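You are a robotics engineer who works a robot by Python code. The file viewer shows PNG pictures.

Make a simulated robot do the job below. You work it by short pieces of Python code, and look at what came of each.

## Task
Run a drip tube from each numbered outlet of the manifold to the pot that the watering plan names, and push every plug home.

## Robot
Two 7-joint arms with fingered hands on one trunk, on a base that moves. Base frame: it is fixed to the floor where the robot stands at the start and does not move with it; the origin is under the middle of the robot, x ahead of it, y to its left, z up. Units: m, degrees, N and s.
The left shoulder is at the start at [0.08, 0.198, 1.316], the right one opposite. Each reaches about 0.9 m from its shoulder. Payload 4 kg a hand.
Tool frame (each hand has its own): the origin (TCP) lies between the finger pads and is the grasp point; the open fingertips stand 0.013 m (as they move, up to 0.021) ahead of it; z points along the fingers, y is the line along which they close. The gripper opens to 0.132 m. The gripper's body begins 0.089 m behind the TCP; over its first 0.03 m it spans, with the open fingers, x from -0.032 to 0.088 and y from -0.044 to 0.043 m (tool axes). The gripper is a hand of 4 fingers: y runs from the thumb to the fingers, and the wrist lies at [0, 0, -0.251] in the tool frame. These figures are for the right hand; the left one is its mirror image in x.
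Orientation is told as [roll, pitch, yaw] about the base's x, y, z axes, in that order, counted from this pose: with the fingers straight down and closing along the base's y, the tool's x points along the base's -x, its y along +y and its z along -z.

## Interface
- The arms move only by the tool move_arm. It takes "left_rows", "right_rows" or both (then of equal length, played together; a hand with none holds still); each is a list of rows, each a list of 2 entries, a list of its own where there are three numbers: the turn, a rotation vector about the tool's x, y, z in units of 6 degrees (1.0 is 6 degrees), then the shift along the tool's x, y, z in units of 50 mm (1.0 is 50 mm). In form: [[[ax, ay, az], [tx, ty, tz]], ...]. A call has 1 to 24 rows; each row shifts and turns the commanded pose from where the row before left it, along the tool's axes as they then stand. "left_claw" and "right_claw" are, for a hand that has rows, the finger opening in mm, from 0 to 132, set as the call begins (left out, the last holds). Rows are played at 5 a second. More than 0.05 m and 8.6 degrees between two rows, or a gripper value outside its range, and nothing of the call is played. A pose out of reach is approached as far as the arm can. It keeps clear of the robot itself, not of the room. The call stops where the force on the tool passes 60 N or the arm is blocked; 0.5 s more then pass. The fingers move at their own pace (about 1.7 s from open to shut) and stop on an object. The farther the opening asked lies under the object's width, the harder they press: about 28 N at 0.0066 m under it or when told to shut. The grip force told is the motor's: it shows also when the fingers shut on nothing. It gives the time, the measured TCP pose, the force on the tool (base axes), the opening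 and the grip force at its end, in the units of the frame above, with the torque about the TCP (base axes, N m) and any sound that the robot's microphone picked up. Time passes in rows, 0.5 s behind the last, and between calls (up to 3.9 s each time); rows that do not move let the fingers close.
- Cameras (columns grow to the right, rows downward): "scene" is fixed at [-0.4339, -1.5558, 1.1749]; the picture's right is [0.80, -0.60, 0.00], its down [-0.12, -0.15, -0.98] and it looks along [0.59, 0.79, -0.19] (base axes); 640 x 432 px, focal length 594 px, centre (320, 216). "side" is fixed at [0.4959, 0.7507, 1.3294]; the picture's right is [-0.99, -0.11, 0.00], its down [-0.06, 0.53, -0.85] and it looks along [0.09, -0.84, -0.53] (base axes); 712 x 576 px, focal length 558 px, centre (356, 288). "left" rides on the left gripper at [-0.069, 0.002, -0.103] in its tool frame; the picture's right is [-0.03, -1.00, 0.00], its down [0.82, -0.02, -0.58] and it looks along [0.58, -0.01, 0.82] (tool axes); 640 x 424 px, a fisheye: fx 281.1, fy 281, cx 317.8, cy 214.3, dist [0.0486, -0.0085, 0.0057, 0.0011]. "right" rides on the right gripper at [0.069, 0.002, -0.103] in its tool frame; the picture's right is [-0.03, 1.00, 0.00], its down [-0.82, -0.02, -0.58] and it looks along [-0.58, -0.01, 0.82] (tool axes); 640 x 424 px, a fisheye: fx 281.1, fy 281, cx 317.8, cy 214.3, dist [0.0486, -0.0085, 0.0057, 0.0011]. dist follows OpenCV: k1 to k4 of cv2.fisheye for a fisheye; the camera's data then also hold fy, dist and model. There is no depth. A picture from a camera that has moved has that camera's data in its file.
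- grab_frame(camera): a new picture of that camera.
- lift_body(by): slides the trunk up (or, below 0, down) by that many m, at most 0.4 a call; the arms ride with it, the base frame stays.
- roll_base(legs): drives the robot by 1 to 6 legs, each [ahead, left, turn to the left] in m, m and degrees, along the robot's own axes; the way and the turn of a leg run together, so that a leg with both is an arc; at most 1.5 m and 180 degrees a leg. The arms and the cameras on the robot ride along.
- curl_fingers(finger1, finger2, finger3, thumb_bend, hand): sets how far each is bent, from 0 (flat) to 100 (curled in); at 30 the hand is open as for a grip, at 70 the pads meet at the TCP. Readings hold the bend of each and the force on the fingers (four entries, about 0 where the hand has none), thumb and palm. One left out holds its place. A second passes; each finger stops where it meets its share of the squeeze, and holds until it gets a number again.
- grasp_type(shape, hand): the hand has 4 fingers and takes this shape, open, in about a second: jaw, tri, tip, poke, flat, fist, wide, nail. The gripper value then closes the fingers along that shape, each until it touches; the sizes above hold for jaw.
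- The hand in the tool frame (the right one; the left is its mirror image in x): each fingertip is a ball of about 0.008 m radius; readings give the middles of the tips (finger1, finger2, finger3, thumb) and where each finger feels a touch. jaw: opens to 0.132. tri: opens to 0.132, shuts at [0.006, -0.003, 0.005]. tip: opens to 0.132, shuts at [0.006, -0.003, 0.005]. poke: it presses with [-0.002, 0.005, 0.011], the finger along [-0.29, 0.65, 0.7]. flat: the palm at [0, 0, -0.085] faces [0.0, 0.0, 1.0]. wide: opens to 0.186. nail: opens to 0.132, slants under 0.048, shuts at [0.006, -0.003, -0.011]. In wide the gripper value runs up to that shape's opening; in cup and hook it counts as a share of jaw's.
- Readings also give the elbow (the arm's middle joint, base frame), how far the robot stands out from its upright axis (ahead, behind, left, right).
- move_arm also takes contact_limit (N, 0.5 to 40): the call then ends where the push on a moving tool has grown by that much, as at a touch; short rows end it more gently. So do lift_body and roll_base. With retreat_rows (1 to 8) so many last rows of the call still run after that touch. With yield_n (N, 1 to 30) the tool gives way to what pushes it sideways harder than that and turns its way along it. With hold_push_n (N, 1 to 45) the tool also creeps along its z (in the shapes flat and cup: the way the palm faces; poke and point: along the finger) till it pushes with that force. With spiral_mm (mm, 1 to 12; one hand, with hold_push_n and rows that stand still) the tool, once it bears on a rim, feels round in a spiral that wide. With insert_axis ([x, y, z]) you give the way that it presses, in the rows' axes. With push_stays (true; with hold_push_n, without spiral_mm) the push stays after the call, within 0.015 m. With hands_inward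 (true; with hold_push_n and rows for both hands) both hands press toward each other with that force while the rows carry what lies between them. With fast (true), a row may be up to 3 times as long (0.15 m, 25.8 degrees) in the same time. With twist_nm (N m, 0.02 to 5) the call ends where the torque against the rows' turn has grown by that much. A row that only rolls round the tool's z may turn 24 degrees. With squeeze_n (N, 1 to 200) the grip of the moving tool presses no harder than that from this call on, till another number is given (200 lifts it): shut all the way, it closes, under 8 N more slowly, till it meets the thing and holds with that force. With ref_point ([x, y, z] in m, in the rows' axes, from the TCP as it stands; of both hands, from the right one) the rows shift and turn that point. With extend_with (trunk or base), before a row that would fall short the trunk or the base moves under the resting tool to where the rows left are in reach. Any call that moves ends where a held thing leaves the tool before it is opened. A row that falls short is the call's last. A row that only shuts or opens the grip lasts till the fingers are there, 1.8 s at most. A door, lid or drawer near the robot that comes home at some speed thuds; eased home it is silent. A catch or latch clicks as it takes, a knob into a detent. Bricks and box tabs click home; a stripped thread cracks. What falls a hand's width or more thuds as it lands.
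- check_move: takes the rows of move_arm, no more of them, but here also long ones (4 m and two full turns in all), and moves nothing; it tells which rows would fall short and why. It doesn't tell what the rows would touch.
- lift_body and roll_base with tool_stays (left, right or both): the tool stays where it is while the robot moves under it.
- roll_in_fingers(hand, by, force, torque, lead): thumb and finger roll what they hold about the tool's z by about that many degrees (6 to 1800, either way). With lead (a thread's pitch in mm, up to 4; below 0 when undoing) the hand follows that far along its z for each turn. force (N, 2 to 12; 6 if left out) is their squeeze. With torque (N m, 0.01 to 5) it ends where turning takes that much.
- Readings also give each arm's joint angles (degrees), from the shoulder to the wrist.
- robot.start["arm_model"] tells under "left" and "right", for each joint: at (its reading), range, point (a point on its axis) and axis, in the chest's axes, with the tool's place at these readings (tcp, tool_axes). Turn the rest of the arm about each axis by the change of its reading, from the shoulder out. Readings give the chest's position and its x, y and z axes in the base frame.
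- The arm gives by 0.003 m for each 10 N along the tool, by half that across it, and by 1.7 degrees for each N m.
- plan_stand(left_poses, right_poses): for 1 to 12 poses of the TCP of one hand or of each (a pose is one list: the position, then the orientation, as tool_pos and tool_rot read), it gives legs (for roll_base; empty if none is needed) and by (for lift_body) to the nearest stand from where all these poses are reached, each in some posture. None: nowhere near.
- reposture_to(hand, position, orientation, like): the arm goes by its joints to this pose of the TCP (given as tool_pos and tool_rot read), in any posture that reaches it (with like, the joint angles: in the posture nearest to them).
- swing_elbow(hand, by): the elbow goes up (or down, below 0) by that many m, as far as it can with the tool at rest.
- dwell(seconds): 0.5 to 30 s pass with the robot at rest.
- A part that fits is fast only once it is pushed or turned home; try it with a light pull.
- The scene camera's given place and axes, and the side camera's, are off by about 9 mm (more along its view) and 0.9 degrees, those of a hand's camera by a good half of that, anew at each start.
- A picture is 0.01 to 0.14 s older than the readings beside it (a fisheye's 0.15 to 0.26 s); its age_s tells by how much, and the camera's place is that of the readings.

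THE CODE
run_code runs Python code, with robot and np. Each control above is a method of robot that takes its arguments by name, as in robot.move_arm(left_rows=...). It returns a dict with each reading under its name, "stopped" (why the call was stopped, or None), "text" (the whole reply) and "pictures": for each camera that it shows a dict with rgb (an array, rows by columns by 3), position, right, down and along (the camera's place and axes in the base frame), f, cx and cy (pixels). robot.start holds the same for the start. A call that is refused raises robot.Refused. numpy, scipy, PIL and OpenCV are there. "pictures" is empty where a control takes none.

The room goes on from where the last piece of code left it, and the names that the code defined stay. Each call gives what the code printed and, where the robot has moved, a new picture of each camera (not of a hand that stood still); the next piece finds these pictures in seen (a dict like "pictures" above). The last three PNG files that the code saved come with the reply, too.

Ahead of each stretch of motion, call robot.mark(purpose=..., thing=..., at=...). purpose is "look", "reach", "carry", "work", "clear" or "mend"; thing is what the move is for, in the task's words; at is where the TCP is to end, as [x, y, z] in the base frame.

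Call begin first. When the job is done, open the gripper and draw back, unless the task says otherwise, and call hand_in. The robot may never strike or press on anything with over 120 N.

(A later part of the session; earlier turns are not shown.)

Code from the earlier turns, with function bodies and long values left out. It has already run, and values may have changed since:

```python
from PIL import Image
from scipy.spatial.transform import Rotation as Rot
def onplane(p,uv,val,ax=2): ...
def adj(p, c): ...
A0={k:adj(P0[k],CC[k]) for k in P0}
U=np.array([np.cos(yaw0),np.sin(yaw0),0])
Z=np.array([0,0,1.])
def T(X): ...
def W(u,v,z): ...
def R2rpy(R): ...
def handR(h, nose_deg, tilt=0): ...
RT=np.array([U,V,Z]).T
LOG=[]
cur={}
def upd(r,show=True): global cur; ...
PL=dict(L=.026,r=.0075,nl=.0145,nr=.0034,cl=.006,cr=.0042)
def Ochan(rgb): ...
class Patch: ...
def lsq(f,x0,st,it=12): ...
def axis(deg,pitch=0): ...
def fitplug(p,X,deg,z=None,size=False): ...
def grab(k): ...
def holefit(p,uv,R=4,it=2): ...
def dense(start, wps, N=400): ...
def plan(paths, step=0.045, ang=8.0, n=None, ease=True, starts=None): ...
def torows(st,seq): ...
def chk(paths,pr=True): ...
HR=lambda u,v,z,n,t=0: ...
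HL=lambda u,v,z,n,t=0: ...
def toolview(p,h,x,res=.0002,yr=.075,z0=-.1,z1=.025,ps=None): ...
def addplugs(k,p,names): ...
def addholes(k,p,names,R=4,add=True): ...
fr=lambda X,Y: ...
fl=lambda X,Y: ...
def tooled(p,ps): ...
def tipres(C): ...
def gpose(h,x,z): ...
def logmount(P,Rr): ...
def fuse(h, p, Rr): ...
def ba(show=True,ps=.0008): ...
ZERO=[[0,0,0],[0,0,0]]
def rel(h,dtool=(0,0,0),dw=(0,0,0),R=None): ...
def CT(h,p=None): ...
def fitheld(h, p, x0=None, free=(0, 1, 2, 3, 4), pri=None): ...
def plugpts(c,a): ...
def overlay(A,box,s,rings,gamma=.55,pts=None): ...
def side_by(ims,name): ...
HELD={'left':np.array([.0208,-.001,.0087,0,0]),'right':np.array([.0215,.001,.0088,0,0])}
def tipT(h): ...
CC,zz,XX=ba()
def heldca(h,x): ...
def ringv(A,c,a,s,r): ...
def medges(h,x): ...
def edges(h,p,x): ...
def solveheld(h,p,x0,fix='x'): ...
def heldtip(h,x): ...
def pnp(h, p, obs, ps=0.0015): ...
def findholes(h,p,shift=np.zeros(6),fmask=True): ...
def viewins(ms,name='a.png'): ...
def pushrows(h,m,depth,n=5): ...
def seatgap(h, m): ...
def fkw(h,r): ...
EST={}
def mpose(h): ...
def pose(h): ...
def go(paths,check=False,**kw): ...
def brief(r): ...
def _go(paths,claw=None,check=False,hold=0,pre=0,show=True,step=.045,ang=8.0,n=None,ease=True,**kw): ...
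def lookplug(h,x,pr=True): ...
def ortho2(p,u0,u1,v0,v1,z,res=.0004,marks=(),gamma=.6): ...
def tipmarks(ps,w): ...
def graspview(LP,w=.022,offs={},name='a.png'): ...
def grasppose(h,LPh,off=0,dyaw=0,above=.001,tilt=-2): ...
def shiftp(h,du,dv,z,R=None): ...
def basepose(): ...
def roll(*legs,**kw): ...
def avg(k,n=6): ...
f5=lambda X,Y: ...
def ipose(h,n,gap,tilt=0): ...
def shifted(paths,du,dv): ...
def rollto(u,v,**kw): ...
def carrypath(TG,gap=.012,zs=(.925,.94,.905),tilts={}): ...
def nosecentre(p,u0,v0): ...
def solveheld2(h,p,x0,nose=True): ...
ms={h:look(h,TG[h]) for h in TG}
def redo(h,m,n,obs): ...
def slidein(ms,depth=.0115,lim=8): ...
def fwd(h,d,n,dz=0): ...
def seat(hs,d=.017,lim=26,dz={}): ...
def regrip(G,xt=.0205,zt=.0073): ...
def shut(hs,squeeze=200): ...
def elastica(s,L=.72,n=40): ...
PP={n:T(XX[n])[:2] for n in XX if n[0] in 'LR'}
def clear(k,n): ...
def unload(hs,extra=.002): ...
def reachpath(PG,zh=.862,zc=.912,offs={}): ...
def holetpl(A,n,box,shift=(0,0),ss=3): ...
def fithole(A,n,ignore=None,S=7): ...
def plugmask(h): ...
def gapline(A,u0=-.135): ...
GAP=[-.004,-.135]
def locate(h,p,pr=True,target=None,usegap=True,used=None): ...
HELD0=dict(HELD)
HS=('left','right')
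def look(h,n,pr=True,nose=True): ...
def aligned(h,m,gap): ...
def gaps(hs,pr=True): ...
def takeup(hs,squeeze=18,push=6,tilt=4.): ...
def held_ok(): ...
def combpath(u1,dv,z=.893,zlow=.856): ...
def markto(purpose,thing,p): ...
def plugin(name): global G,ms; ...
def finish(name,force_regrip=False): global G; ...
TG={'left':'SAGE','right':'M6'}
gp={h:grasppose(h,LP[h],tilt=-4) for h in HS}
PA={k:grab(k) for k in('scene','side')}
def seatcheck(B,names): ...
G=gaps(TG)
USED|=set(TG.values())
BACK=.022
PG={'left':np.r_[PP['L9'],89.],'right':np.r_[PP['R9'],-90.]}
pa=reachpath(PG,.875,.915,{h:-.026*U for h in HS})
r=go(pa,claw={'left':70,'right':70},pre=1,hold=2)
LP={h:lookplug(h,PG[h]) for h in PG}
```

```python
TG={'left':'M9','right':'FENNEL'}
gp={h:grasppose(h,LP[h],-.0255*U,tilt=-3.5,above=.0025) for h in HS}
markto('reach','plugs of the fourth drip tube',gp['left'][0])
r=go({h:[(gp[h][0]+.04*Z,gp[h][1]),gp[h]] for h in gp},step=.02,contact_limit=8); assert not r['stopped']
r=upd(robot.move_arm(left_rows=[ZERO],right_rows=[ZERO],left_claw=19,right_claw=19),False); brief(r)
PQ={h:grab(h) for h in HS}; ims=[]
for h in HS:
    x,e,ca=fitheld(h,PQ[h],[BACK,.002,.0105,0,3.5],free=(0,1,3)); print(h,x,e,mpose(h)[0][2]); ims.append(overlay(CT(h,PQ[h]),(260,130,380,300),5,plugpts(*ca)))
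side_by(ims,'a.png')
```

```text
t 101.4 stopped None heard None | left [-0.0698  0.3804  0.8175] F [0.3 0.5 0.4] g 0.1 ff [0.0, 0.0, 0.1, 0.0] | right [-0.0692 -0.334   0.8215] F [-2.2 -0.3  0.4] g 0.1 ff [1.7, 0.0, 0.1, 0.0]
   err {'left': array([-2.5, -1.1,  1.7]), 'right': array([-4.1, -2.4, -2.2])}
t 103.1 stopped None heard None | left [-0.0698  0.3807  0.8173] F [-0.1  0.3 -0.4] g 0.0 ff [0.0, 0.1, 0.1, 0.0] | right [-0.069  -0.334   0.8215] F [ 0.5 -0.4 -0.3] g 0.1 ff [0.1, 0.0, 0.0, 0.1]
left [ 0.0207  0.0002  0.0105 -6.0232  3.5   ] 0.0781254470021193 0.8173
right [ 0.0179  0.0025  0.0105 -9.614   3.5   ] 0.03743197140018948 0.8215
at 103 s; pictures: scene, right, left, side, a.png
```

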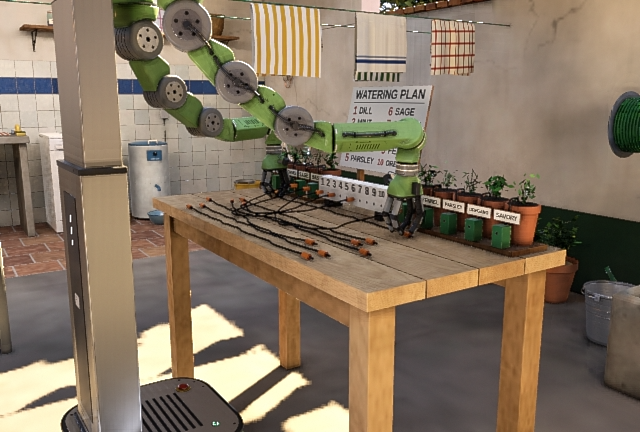

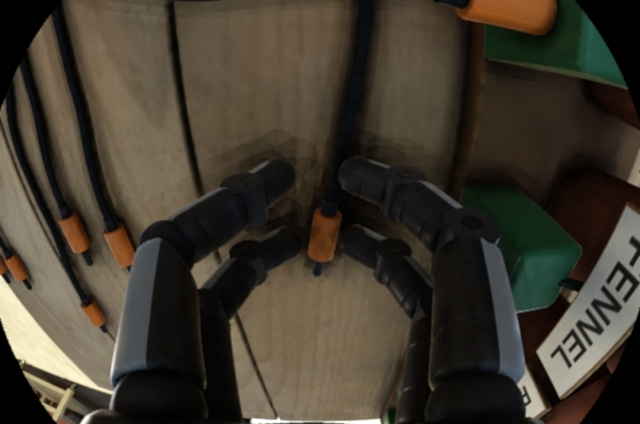

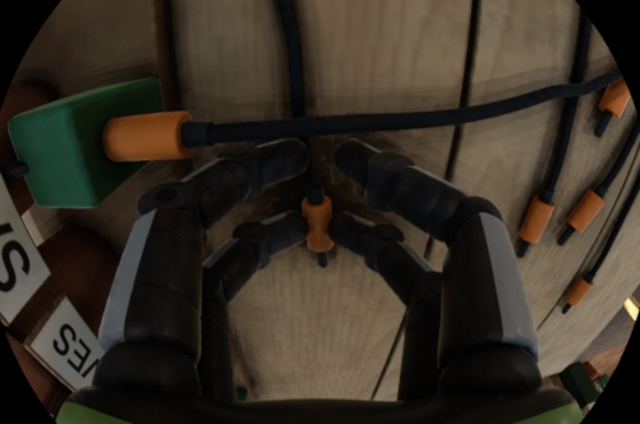

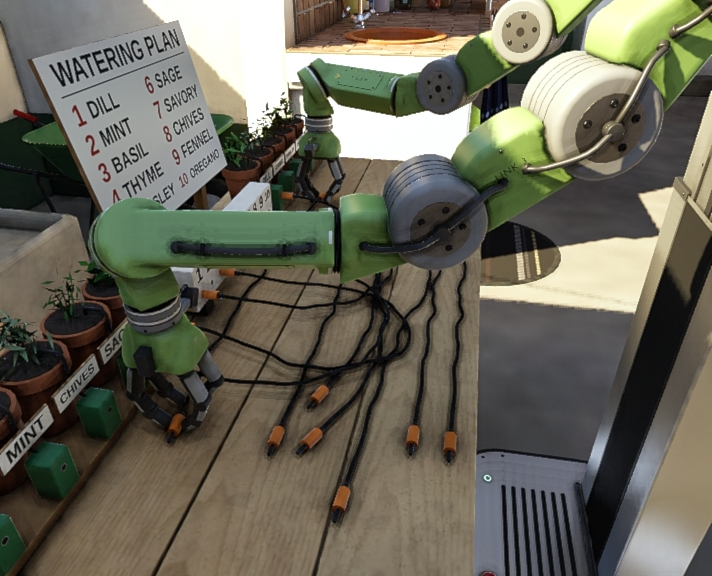

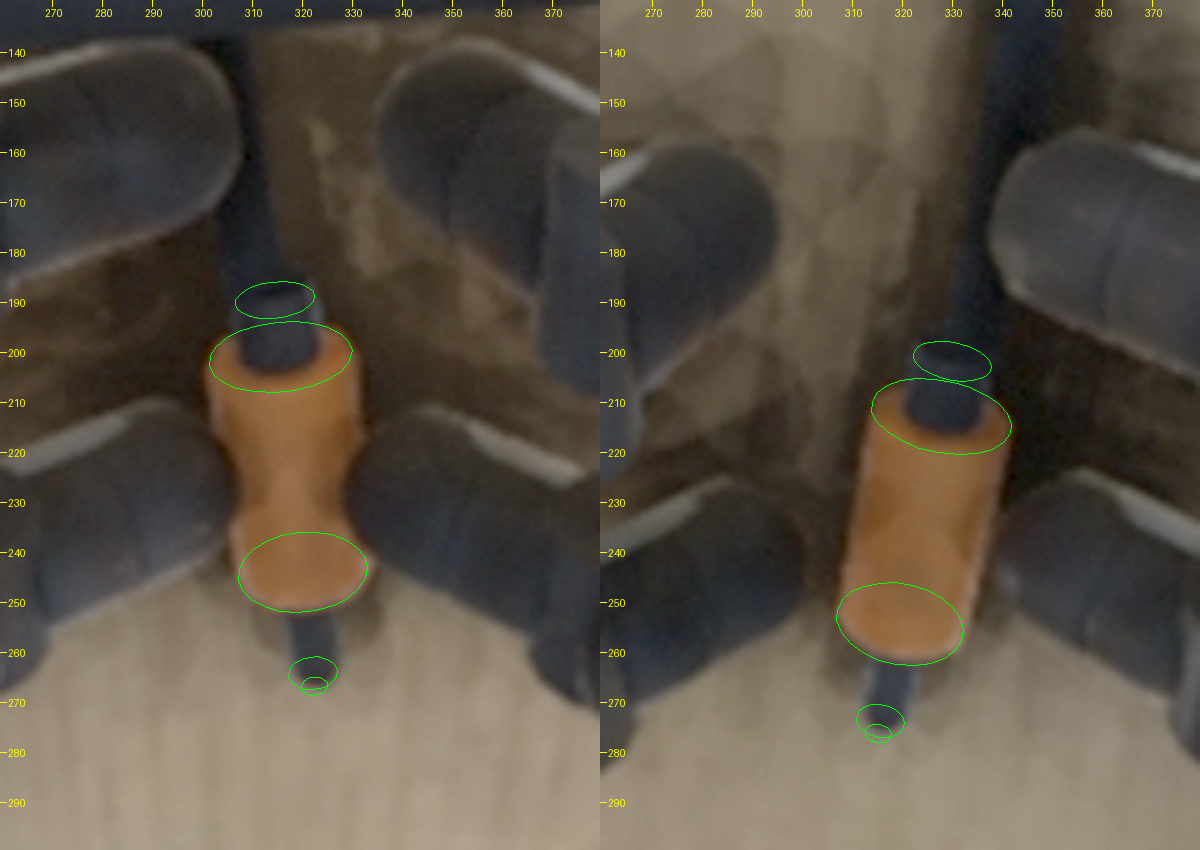

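```python
print(cur['left_width'],cur['right_width'])
def turnabout(h,deg,dz,dx=0,dy=0):
    p,R=pose(h); s=1 if h=='left' else -1; f=np.array([s*.018,0,0]); R2=Rot.from_rotvec(np.radians(deg)*Z).as_matrix()@R
    return (p+R@(f+np.array([s*dx,dy,0]))-R2@f+dz*Z,R2)
r=go({'left':[turnabout('left',3,-.0005,-.001)],'right':[turnabout('right',-5,-.0048,-.001,.002)]},n=2,claw={'left':20,'right':20})
takeup(HS,tilt=3.5)
for h in HS: assert .017<HELD[h][0]<.026
def comb_and_carry(name,tube,u1,dv,back,stand,z=.893):
    global pa,PA
    pa=combpath(u1,dv,z); r=go(pa,check=True,step=.035); assert r['ok']
    markto('carry',tube+', out from under the plugged ones',pa['left'][-1][0]-back*U)
    r=go(pa,step=.035); assert not r['stopped'] and held_ok()
    if back: r=roll([-back,0,0]); assert not r['stopped']
    PA={k:grab(k) for k in('scene','side')}
    markto('carry',tube+', to '+name,ipose('left',TG['left'],.012)[0])
    if stand: r=rollto(*stand); assert not r['stopped'] and held_ok()
    pa=carrypath(TG); r=go(pa,check=True,step=.04); assert r['ok']
    r=go(pa,step=.04,hold=2); assert not r['stopped']
def aligned(h,m,gap):
    rv=np.cross(m['a'],m['ax']); lim=np.radians(1.5); rv[1]=np.clip(rv[1]*.4,-lim,lim); dR=Rot.from_rotvec(rv if np.degrees(np.linalg.norm(rv))>1.2 else 0*rv).as_matrix()
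    # aim the nose a little high when it points up, so that the pinch ends near the socket's axis
    up=np.clip(-(dR@m['a']-m['ax'])[2]*.012,-.001,.001); m['up']=up
    dt=m['hole']-gap*m['ax']-dR@m['tip']-np.array([0,0,up]); p,R=pose(h); return (p+R@dt,R@dR)
def slidein(ms,depth=.0125,lim=10):
    rows={}
    for h,m in ms.items():
        d=m['hole']-m['tip']; ax=m['ax']; gap=d@ax; lat=d-gap*ax; pre=max(gap-.002,0); k=4; up=np.array([0,0,1.])*np.clip((m['a']-ax)[2]*.03,-.0025,.0025)
        rr=[lat+ax*pre+.25*up]+([np.zeros(3)] if np.max([np.linalg.norm(q['d'][1:]) for q in ms.values()])>.0015 else [])+[ax*(gap-pre+depth)/k+up*w for w in(0,.2,.3,.25)]
        rows[h+'_rows']=[[[0,0,0],[float(x) for x in v/.05]] for v in rr]
    r=upd(robot.move_arm(**rows,contact_limit=lim),False); brief(r)
    for h in ms: EST.pop(h,None)
    return r
def plugin(name):
    global ms,G
    ms={h:look(h,TG[h]) for h in TG}; viewins(ms)
    assert all(TG[h] in ms[h]['obs'] and np.linalg.norm(ms[h]['d'][1:])<.012 for h in TG),'first look'
    r=go({h:[aligned(h,ms[h],.0045)] for h in TG},n=2,hold=2); assert not r['stopped']
    ms={h:look(h,TG[h]) for h in TG}; viewins(ms)
    assert all(np.linalg.norm(ms[h]['d'][1:])<.0045 and (TG[h] in ms[h]['obs'] or len(ms[h]['obs'])>=2) for h in TG),'second look'
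    markto('work','plugs into '+name,pose('left')[0]+.021*U)
    r=slidein(ms,.0135); G=gaps(TG); viewins(G,'b.png')
    assert all(G[h]['g'].mean()<.0115 for h in G),'not in'
    finish(name)
comb_and_carry('outlet 9 and FENNEL','fourth drip tube',-.285,.02,.11,(-.66,-.15))
plugin('outlet 9 and the FENNEL socket')
```

```text
0.0181 0.0187
t 104.2 stopped None heard None | left [-0.0682  0.3793  0.8164] F [-0.2 -0.3  0.2] g 0.1 ff [0.0, 0.0, 0.0, 0.0] | right [-0.0657 -0.3313  0.816 ] F [ 0.8  0.4 -0.8] g 0.0 ff [0.0, 0.0, 0.2, 0.1]
   err {'left': array([-1.9, -1.2,  1. ]), 'right': array([-4.2, -0.7, -3. ])}
t 105.3 stopped None heard None | left [-0.0673  0.3793  0.8151] F [0.1 0.8 7.5] g 0.1 ff [0.0, 2.9, 4.3, 0.0] | right [-0.0658 -0.3326  0.8149] F [-0.6 -0.3  6.9] g 0.1 ff [0.0, 4.2, 2.8, 0.0]
   left open [ 0.0211  0.0018  0.0085 -3.5513  3.5   ] [-0.23  0.29 -0.01  0.01  1.63]
   right open [ 0.0213  0.0034  0.0085 -2.9205  3.5   ] [-0.27  0.34  0.01 -0.01  1.46]
t 106.8 stopped None heard None | left [-0.0673  0.3809  0.816 ] F [ 0.2 -0.2  5.2] g 18.1 ff [1.8, 11.9, 12.1, 0.0] | right [-0.0639 -0.3323  0.8151] F [ 0.8 -0.2  5.7] g 18.3 ff [1.4, 7.9, 5.5, 0.0]
   left shut [ 0.0211  0.0001  0.0086 -2.3666  6.8254] [ 0.   -0.    0.    0.    0.72] [[-0.0151, 0.0087, 0.0162], [0.0185, 0.0065, 0.0055], [0.0194, -0.007, 0.0056], None]
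   right shut [ 0.0213 -0.0003  0.0085 -2.6449  5.251 ] [-0.   -0.    0.    0.    0.43] [[0.0132, 0.0077, 0.0166], [-0.0203, 0.0088, 0.008], [-0.0189, -0.0073, 0.0058], None]
   span 0.7132 0.7132
9 rows: every row is in reach
t 109.8 stopped None heard None | left [-0.287   0.3978  0.8916] F [ 0.4 -1.5 -0.2] g 18.1 ff [0.0, 15.7, 15.5, 0.1] | right [-0.2865 -0.3097  0.8921] F [-0.2  0.9  0.3] g 17.7 ff [0.0, 15.6, 15.5, 0.0]
   err {'left': array([-2. , -3.1, -1.4]), 'right': array([-1.5,  2.5, -0.9])}
   left held [ 0.0211 -0.0008  0.0081  1.0075  6.1108]
   right held [ 0.0213  0.0008  0.008  -0.5008  4.1627]
t 111.6 stopped None heard None | left [-0.4015  0.3983  0.8906] F [-0.7 -0.1 -0.4] g 18.1 ff [0.1, 15.6, 15.5, 0.1] | right [-0.3987 -0.311   0.8933] F [ 0.5 -0.4 -0.6] g 17.7 ff [0.1, 15.6, 15.6, 0.0]
   base (array([-0.7801,  0.0563]), np.float64(1.055724135821304))
t 114.0 stopped None heard None | left [-0.2809  0.1906  0.8899] F [ 0.3 -0.3 -0.3] g 18.4 ff [0.0, 15.8, 15.5, 0.1] | right [-0.2806 -0.5185  0.8919] F [-0.3  0.6 -0.7] g 18.6 ff [0.0, 15.6, 15.4, 0.0]
   base (array([-0.6573, -0.15  ]), np.float64(0.9557241358213044))
   left held [ 0.0211  0.0001  0.0081 -2.0889  6.3114]
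   right held [ 0.0213  0.0004  0.0081 -2.0336  5.0235]
14 rows: every row is in reach
t 117.8 stopped None heard None | left [-0.0663 -0.1245  0.8552] F [-0.   0.1  0.5] g 17.7 ff [0.0, 15.7, 15.2, 0.0] | right [-0.0629 -0.3329  0.8511] F [ 0.4  0.4 -0.9] g 17.8 ff [0.0, 15.4, 15.0, 0.0]
   err {'left': array([-1.1,  0.2,  2.2]), 'right': array([ 1.7,  2. , -2.6])}
   left ['FENNEL', 'M2', 'M4', 'M5', 'M9'] maxres 0.2 gap pts 23 gapres 0.2 tool [-0.0665 -0.1256  0.8551]
   left held [ 0.0211 -0.      0.0083 -1.8282  4.6382] res [-0.02  1.3 ] hole-tip uvz mm [13.2  1.1 -1.3] angle [-0.  -4.8  1.8]
   right ['FENNEL', 'M10', 'M9', 'OREGANO', 'SAVORY'] maxres 0.19 gap pts 25 gapres -0.3 tool [-0.064  -0.3339  0.8517]
   right held [ 0.0213  0.0002  0.0084 -2.3841  4.8694] res [1.4 0.6] hole-tip uvz mm [11.4 -0.7  2.3] angle [-0.   4.8 -2.3]
t 118.9 stopped None heard None | left [-0.058  -0.1222  0.8563] F [-0.5  0.4 -0.3] g 17.8 ff [0.0, 15.7, 15.1, 0.0] | right [-0.0575 -0.3371  0.8568] F [-0.1  0.3 -1.1] g 18.5 ff [0.1, 15.5, 15.0, 0.0]
   err {'left': array([-1.6, -0.2,  2.7]), 'right': array([ 0. ,  0.6, -1.2])}
   left ['M2', 'M4', 'M5', 'M9'] maxres 0.07 gap pts 5 gapres None tool [-0.0577 -0.123   0.8565]
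   left held [ 0.0211  0.0001  0.0082 -1.7912  4.4949] res [0.59 1.3 ] hole-tip uvz mm [ 4.6  0.2 -1.4] angle [-0.1 -3.2 -0.1]
   right ['FENNEL', 'M10', 'M9', 'OREGANO', 'SAVORY'] maxres 0.19 gap pts 27 gapres 0.6 tool [-0.0584 -0.3378  0.8571]
   right held [ 0.0213  0.0003  0.0084 -2.2876  4.737 ] res [-4.67  0.6 ] hole-tip uvz mm [ 5.9  1.1 -2. ] angle [-0.1  3.6  0.1]
t 120.9 stopped stopped in row 6 (left hand): the force on the tool changed by as much as was asked; the commanded pose now lies on the row's line, as far along as the tool got heard None | left [-0.0459 -0.1219  0.853 ] F [-4.  -1.1  1.7] g 17.9 ff [0.0, 16.8, 16.0, 0.0] | right [-0.0416 -0.3371  0.8578] F [-0.6  0.  -1. ] g 18.1 ff [0.0, 15.3, 13.7, 0.0]
   left ['M2', 'M4', 'M5'] gap mm [13.6 12.8] plug [ 0.0175  0.0001  0.0046 -1.7358  1.8734]
   right ['M10', 'OREGANO'] gap mm [7.2 7.2] plug [ 0.0201  0.0005  0.0077 -2.3609  1.542 ]
Traceback (most recent call last):
  File "code59", line 46, in <module>
    plugin('outlet 9 and the FENNEL socket')
    ~~~~~~^^^^^^^^^^^^^^^^^^^^^^^^^^^^^^^^^^
  File "code59", line 43, in plugin
    assert all(G[h]['g'].mean()<.0115 for h in G),'not in'
           ~~~^^^^^^^^^^^^^^^^^^^^^^^^^^^^^^^^^^^
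AssertionError: not in
at 121 s; pictures: scene, right, left, side, a.png, b.png
```

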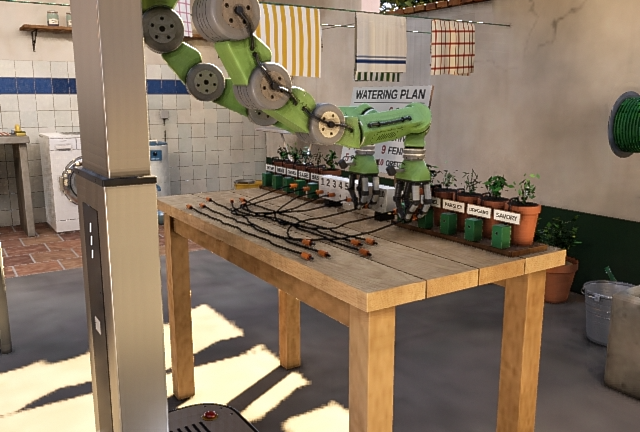

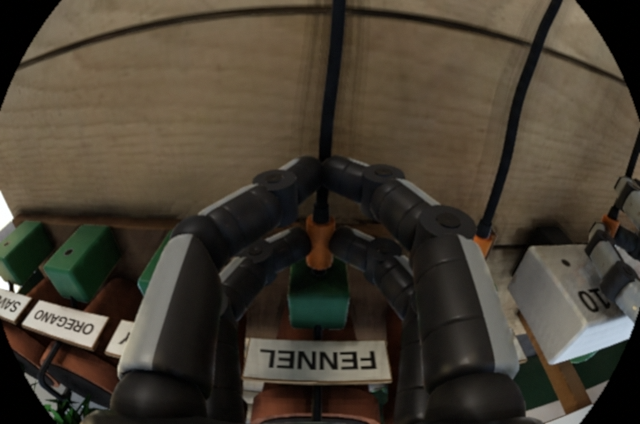

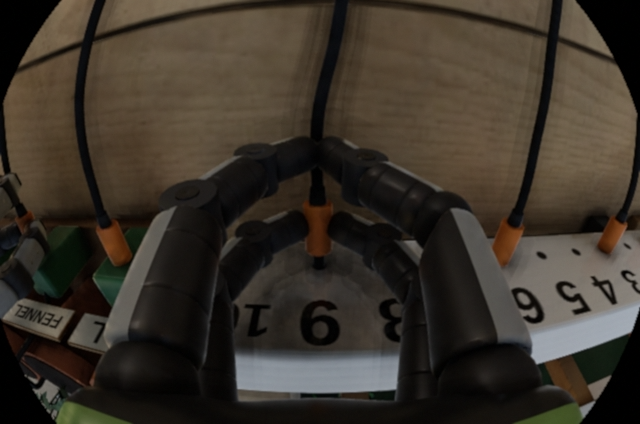

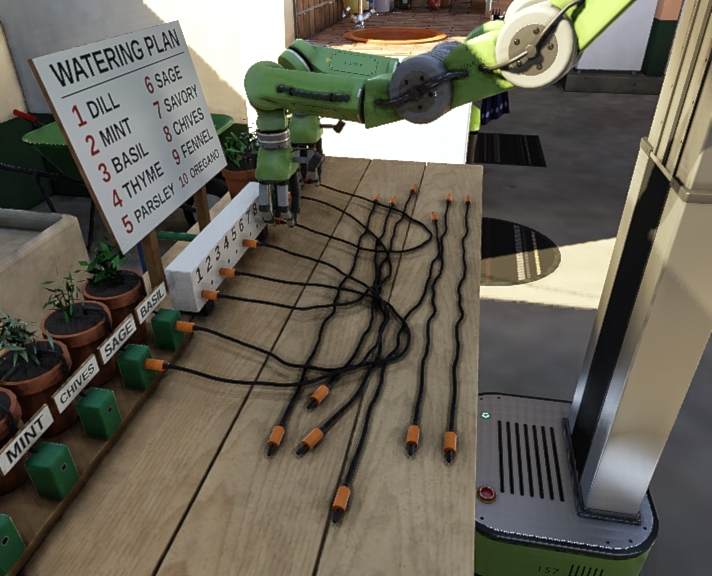

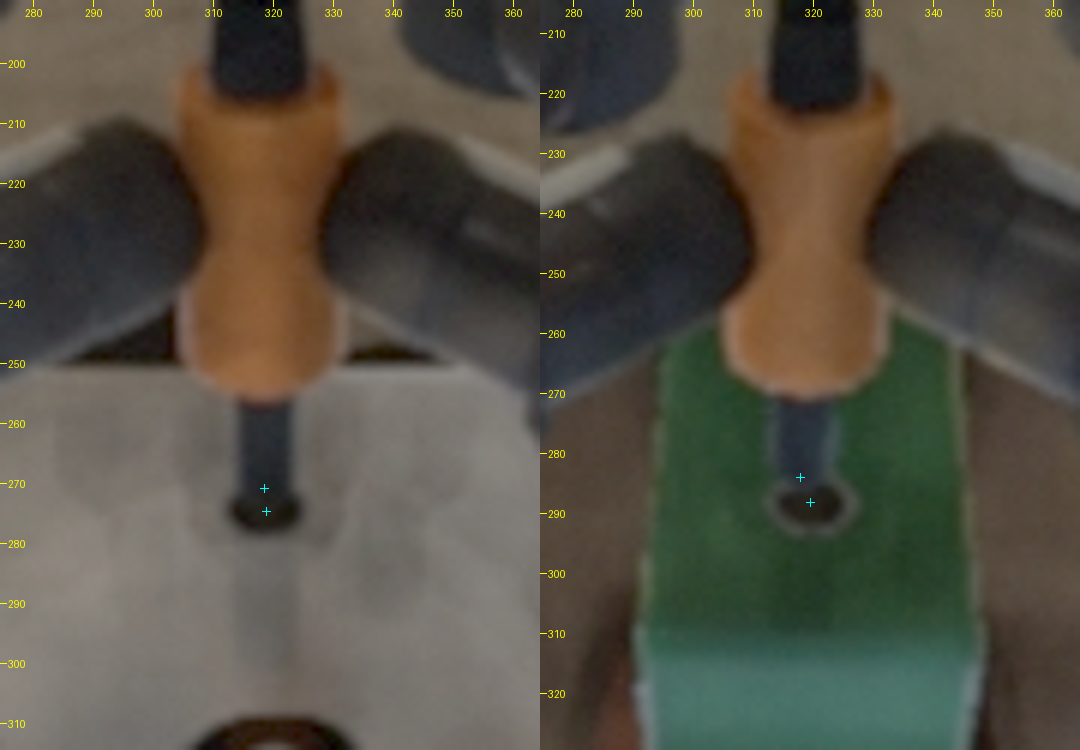

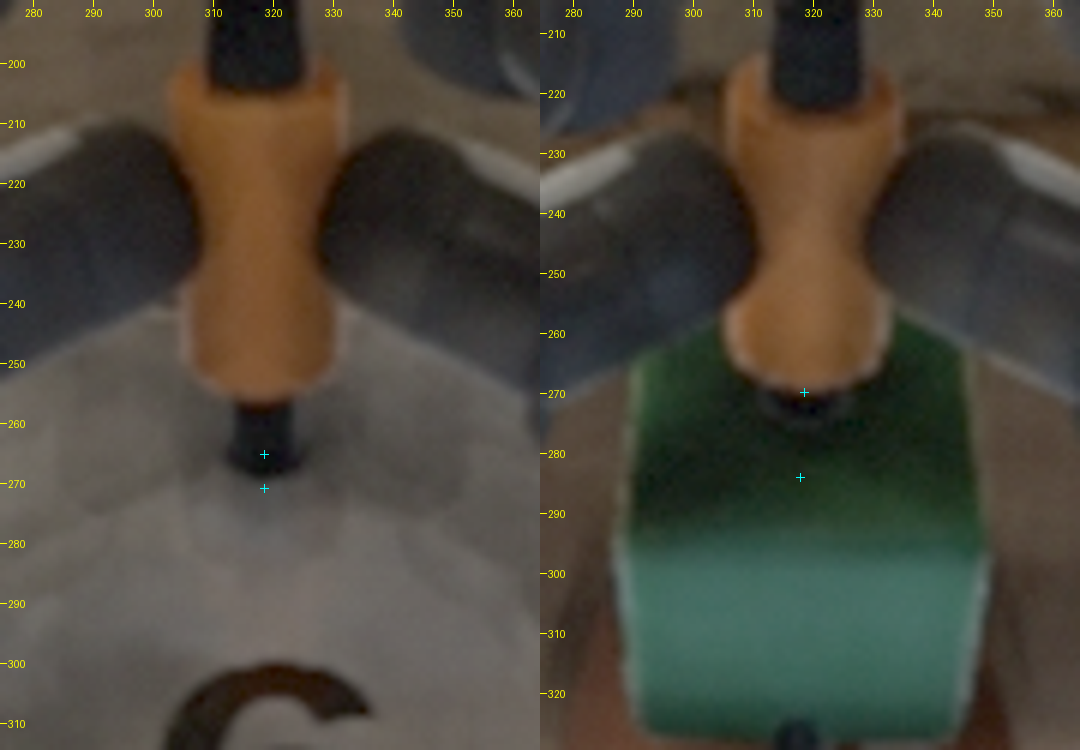

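```python
for r_ in [q for q in LOG if 'clock' in q][-4:]: print(r_['clock'],r_['chest position'],[ (T(r_[h+'_tool_pos']),T(fkw(h,r_)[0])) for h in HS])
a=mpose('left')[1].T
r=upd(robot.move_arm(left_rows=[[[0,0,0],[float(x) for x in a@(.003*Z)/.05]]]+fwd('left',.008,2)+[ZERO],contact_limit=12),False); brief(r)
G=gaps(TG); viewins(G,'b.png')
assert all(G[h]['g'].mean()<.0095 for h in G)
r=finish('outlet 9 and the FENNEL socket')
```

```text
114.0 [0.144, -0.2195, 1.3408] [(array([-0.2809,  0.1906,  0.8899]), array([-0.2817,  0.1903,  0.8921])), (array([-0.2806, -0.5185,  0.8919]), array([-0.2814, -0.5194,  0.8932]))]
117.8 [0.1449, -0.2192, 1.339] [(array([-0.0663, -0.1245,  0.8552]), array([-0.0685, -0.1263,  0.8549])), (array([-0.0629, -0.3329,  0.8511]), array([-0.0654, -0.3342,  0.8518]))]
118.9 [0.1452, -0.2193, 1.339] [(array([-0.058 , -0.1222,  0.8563]), array([-0.0594, -0.1237,  0.8565])), (array([-0.0575, -0.3371,  0.8568]), array([-0.0596, -0.3388,  0.8573]))]
120.9 [0.1447, -0.2183, 1.3399] [(array([-0.0459, -0.1219,  0.853 ]), array([-0.0481, -0.1232,  0.8548])), (array([-0.0416, -0.3371,  0.8578]), array([-0.0439, -0.3358,  0.8571]))]
t 122.2 stopped None heard None | left [-0.0417 -0.1237  0.8565] F [-13.7  -0.1   2.3] g 17.4 ff [0.0, 16.4, 16.1, 0.0] | right [-0.042  -0.3369  0.8583] F [ 2.1  0.4 -1.4] g 18.3 ff [0.0, 14.9, 13.5, 0.1]
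   left ['M4', 'M5'] gap mm [7.1 7.1] plug [ 0.0193 -0.0002  0.0074 -1.7338  1.9945]
   right ['M10', 'OREGANO'] gap mm [6.5 6.8] plug [ 0.0209 -0.      0.0087 -2.278   1.5793]
t 123.8 stopped None heard snap, snap | left [-0.0348 -0.1224  0.8571] F [-29.    1.8   7.5] g 17.7 ff [0.0, 17.4, 17.8, 0.0] | right [-0.0346 -0.3345  0.8587] F [-9.2  0.9 -0.8] g 17.9 ff [0.0, 14.7, 13.8, 0.0]
   left ['M4', 'M5'] gap mm [-0.5  0.8] plug [ 0.0186  0.0005  0.0073 -1.6084  2.3816]
   right ['M10', 'OREGANO'] gap mm [0.1 0.8] plug [ 0.0205  0.0002  0.0097 -2.258   1.9069]
at 124 s; pictures: scene, right, left, side, b.png, c.png
```

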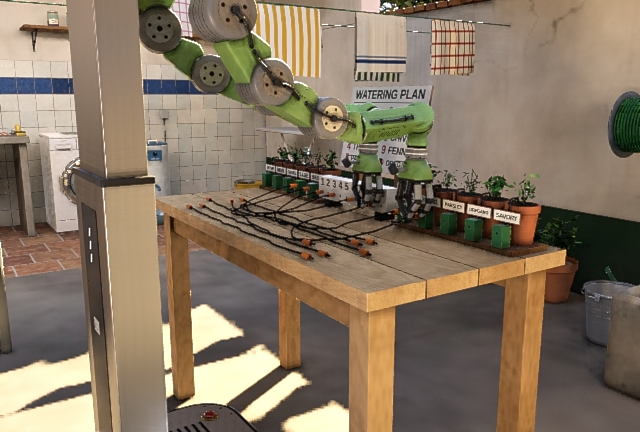

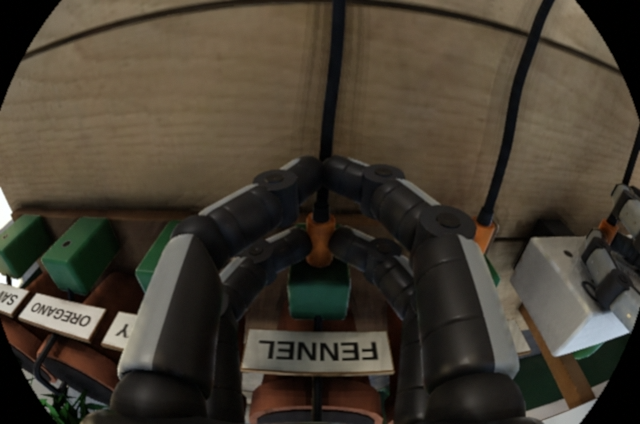

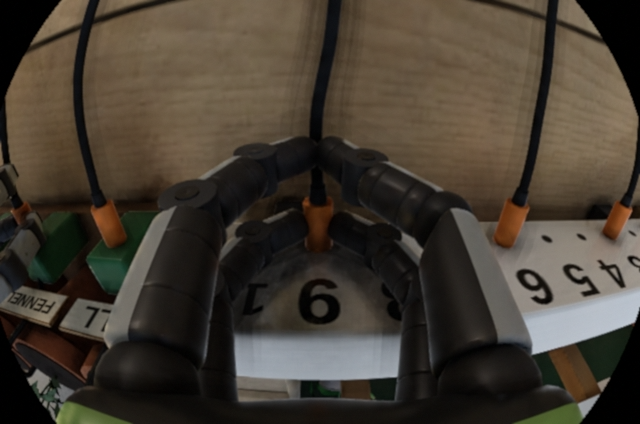

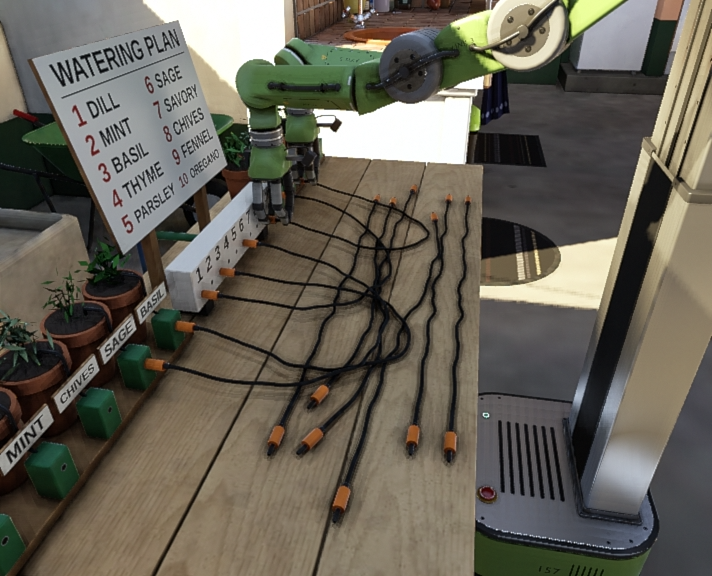

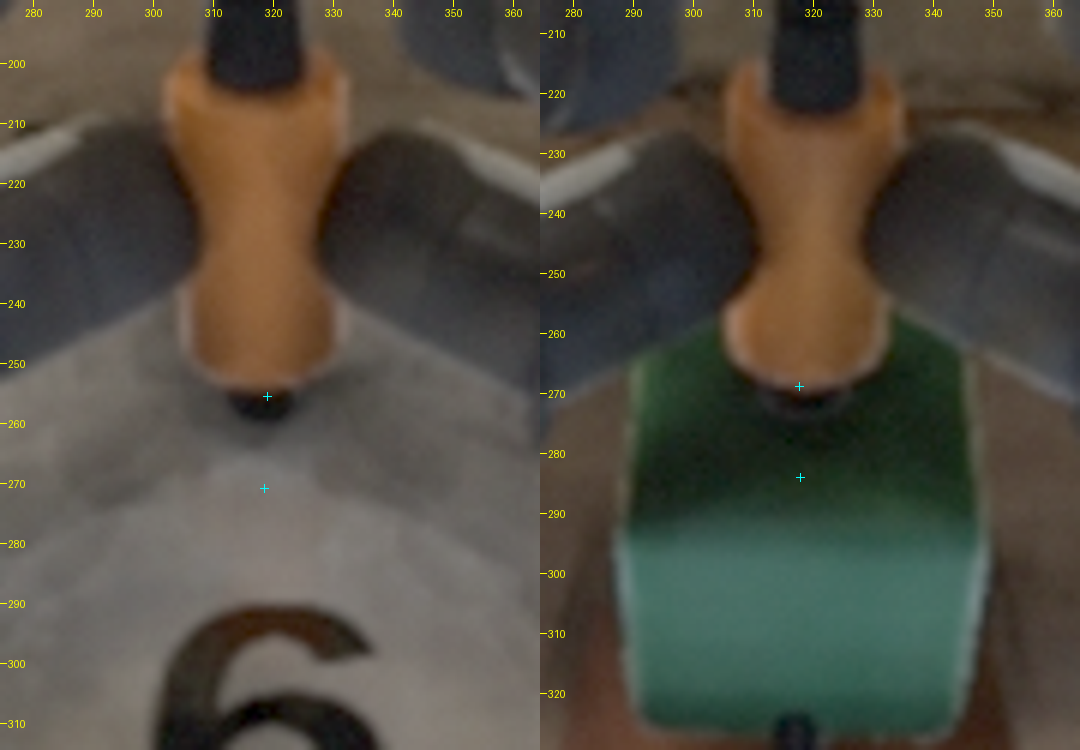

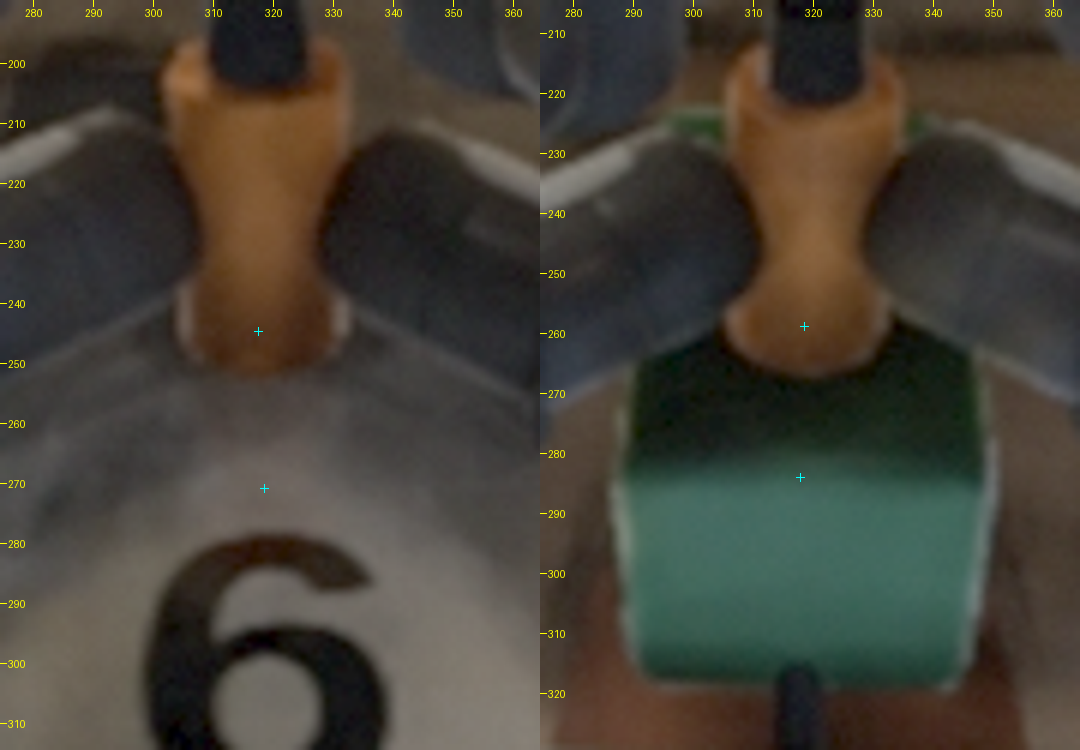

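```python
def release_and_hover(name,tube,PGn,claw=22,stand=None,zh=.862,offs={}):
    global G,LP,PG,pa,USED
    markto('work','plugs in '+name+': light pull to try them',mpose('left')[0])
    unload(TG); G=gaps(TG); USED|=set(TG.values()); PG=PGn
    if stand is None:
        pa=reachpath(PG,zh,offs=offs); r=go(pa,check=True); assert r['ok']
        markto('reach','plugs of the '+tube,pa['left'][-1][0])
        r=go(pa,claw={h:claw for h in HS},pre=1,hold=2)
    else:
        markto('clear','plugs in '+name,mpose('left')[0]+.05*Z-.03*U)
        r=go({h:[shiftp(h,-.007,0,T(pose(h)[0])[2]+.028),shiftp(h,-.035,0,.912)] for h in HS},claw={h:claw for h in HS},pre=1,step=.035,ease=False)
        markto('reach','plugs of the '+tube,gpose('left',PG['left'],zh)[0])
        r=rollto(*stand); assert not r['stopped']; pa={}
        for h in HS:
            t0=T(pose(h)[0]); end=gpose(h,PG[h],zh); end=(end[0]+offs.get(h,0),end[1]); t1=T(end[0])
            pa[h]=[(W(t0[0]+.85*(t1[0]-t0[0]),t0[1]+.85*(t1[1]-t0[1]),.9),handR(h,PG[h][2]*.85)),end]
        r=go(pa,check=True); assert r['ok']
        r=go(pa,hold=2)
    LP={h:lookplug(h,PG[h]) for h in PG}; graspview(LP)
print(T(onplane(A0['scene'],[(367,293),(565,250),(152,197)],.8)),T(onplane(A0['scene'],[(173,396),(193,396),(279,367),(301,367)],0)))
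print(T(onplane(A0['right'],[(236,92),(258,90),(258,108),(524,130),(532,127),(524,140)],0)))
release_and_hover('outlet 9 and the FENNEL socket','fifth drip tube',{'left':np.r_[PP['L5'],90.],'right':np.r_[PP['R5'],-90.]})
```

```text
[[-0.4331 -0.6641  0.8   ]
 [ 0.174  -0.6711  0.8   ]
 [-0.4347  0.6769  0.8   ]] [[-0.4152  0.6184  0.    ]
 [-0.3481  0.5747  0.    ]
 [ 0.0658  0.6143  0.    ]
 [ 0.1473  0.5612  0.    ]]
[[-0.3871 -0.6548  0.    ]
 [-0.3959 -0.57    0.    ]
 [-0.326  -0.5703  0.    ]
 [-0.381   0.5685  0.    ]
 [-0.4037  0.6089  0.    ]
 [-0.3358  0.5889  0.    ]]
t 124.6 stopped None heard None | left [-0.036  -0.1225  0.8581] F [-1.8 -1.2  1.5] g 18.4 ff [0.0, 16.1, 14.3, 0.0] | right [-0.0357 -0.3356  0.8578] F [2.9 1.4 0. ] g 17.9 ff [0.0, 16.3, 13.4, 0.1]
   left ['M4', 'M5'] gap mm [0.1 1. ] plug [ 0.0201  0.0006  0.0084 -1.8423  1.5247]
   right ['M10', 'OREGANO'] gap mm [0.3 0.8] plug [ 0.0204  0.0009  0.0086 -2.3922  1.5139]
15 rows: every row is in reach
t 129.6 stopped None heard None | left [-0.2026  0.3705  0.8573] F [0.6 0.3 0.1] g 0.0 ff [0.1, 0.0, 0.0, 0.0] | right [-0.1985 -0.3375  0.8612] F [-0.7  0.6 -0.4] g 0.1 ff [0.0, 0.0, 0.1, 0.0]
   err {'left': array([-2. , -1.5, -4.7]), 'right': array([-2.1,  1.2, -0.8])}
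   left plug [-0.2003  0.3937 89.7556] 0.036 in tool [0.0229 0.0026 0.0518] tool z 0.858
   right plug [ -0.1969  -0.3605 -90.5729] 0.033 in tool [-0.0234  0.002   0.0553] tool z 0.8614
at 130 s; pictures: scene, right, left, side, a.png
```

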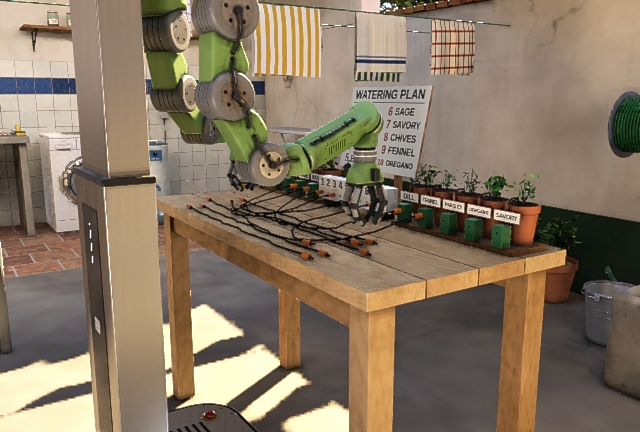

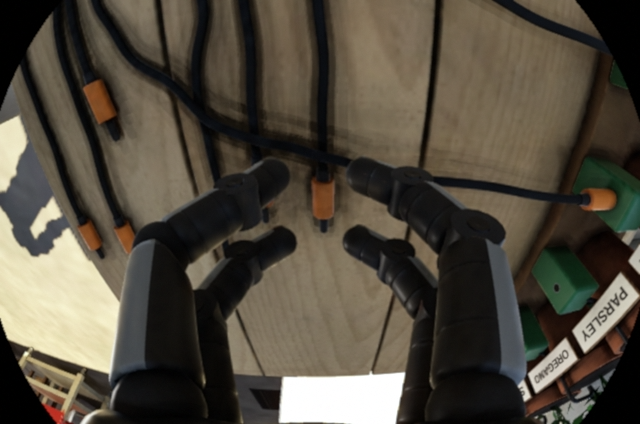

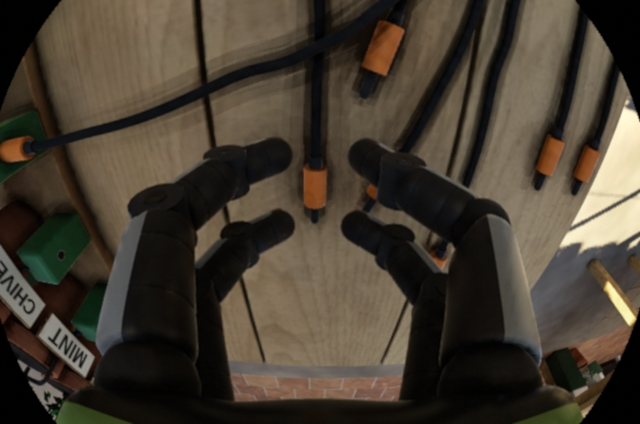

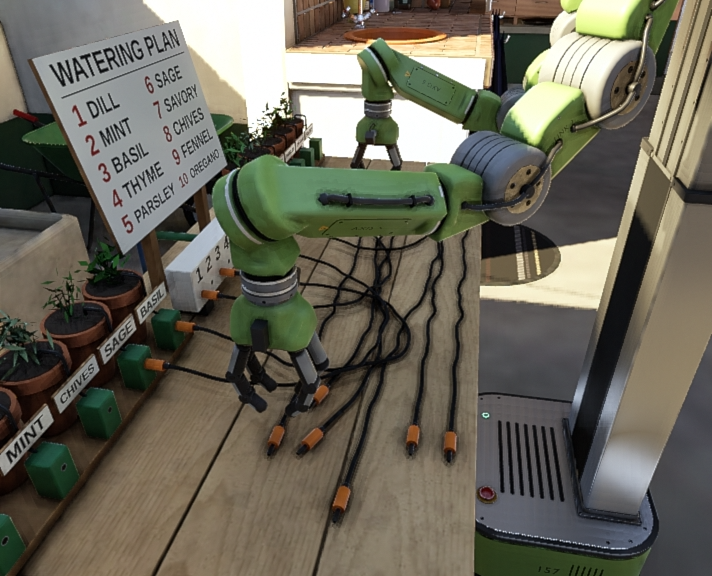

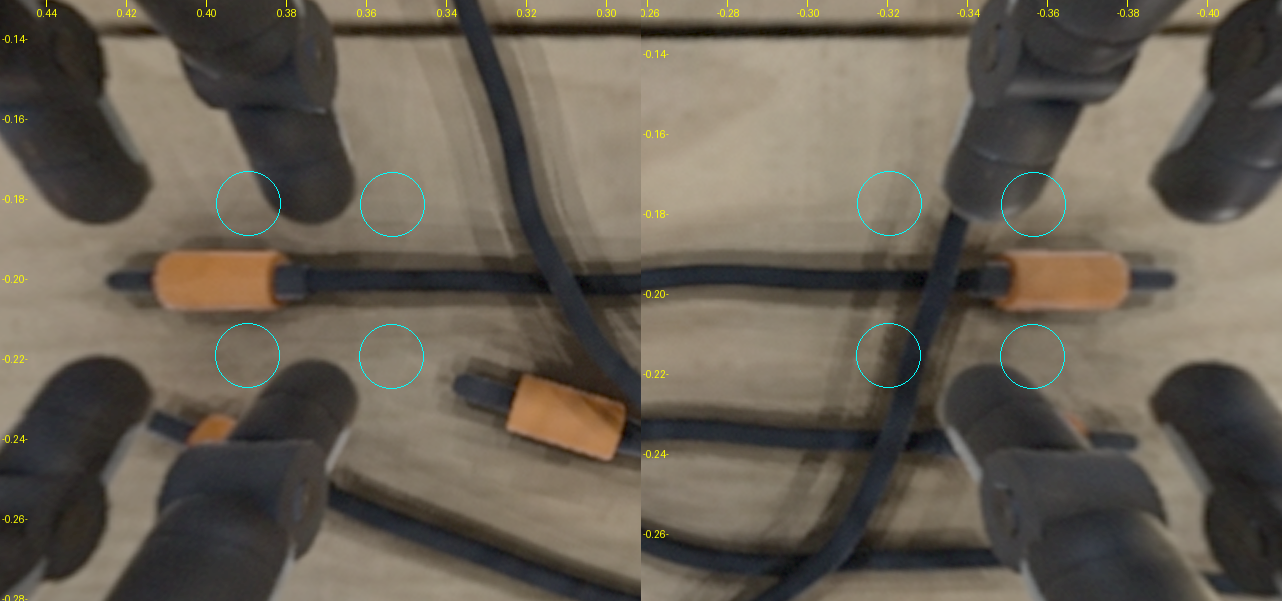

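```python
TG={'left':'M7','right':'SAVORY'}; TILT=3.
def descend(tube,slide={},offs={},dyaw={},claw=None):
    global gp
    gp={h:grasppose(h,LP[h],offs.get(h,0),dyaw.get(h,0),tilt=-TILT) for h in HS}; markto('reach','plugs of the '+tube,gp['left'][0])
    if not slide: return go({h:[(gp[h][0]+.022*Z,gp[h][1]),gp[h]] for h in HS},step=.02,claw=claw)
    pa={}
    for h in HS:
        p,R=gp[h]; s=slide.get(h,0); n=axis(LP[h][0][2]+dyaw.get(h,0))
        pa[h]=[(p+n*s+.028*Z,R),(p+n*s*.97+.004*Z,R),(p+n*s*.6+.001*Z,R),(p,R)] if s else [(p+.035*Z,R),(p+.02*Z,R),(p+.01*Z,R),(p,R)]
    return go(pa,step=.016,claw=claw,hold=1)
r=descend('fifth drip tube',{'right':.036})
PQ={h:grab(h) for h in HS}; ims=[]
for h in HS:
    x,e,ca=fitheld(h,PQ[h],[BACK,0,.0097,0,TILT],free=(0,1,3)); print(h,x,e); ims.append(overlay(CT(h,PQ[h]),(250,100,390,300),4,plugpts(*ca)))
side_by(ims,'a.png')
```

```text
t 131.8 stopped None heard None | left [-0.1998  0.374   0.8199] F [ 0.2 -0.7  0.7] g 0.1 ff [0.0, 0.1, 0.0, 0.0] | right [-0.1975 -0.3379  0.8166] F [-0.1 -0.4  0. ] g 0.0 ff [0.0, 0.1, 0.1, 0.1]
   err {'left': array([-1.7,  0.5, -1.2]), 'right': array([-3.3,  2.7, -1. ])}
left [ 0.0189  0.0005  0.0097 -0.0854  3.    ] 0.05043725512768008
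right [0.0241 0.0019 0.0097 0.7926 3.    ] 0.032114374830343725
at 132 s; pictures: scene, right, left, side, a.png
```

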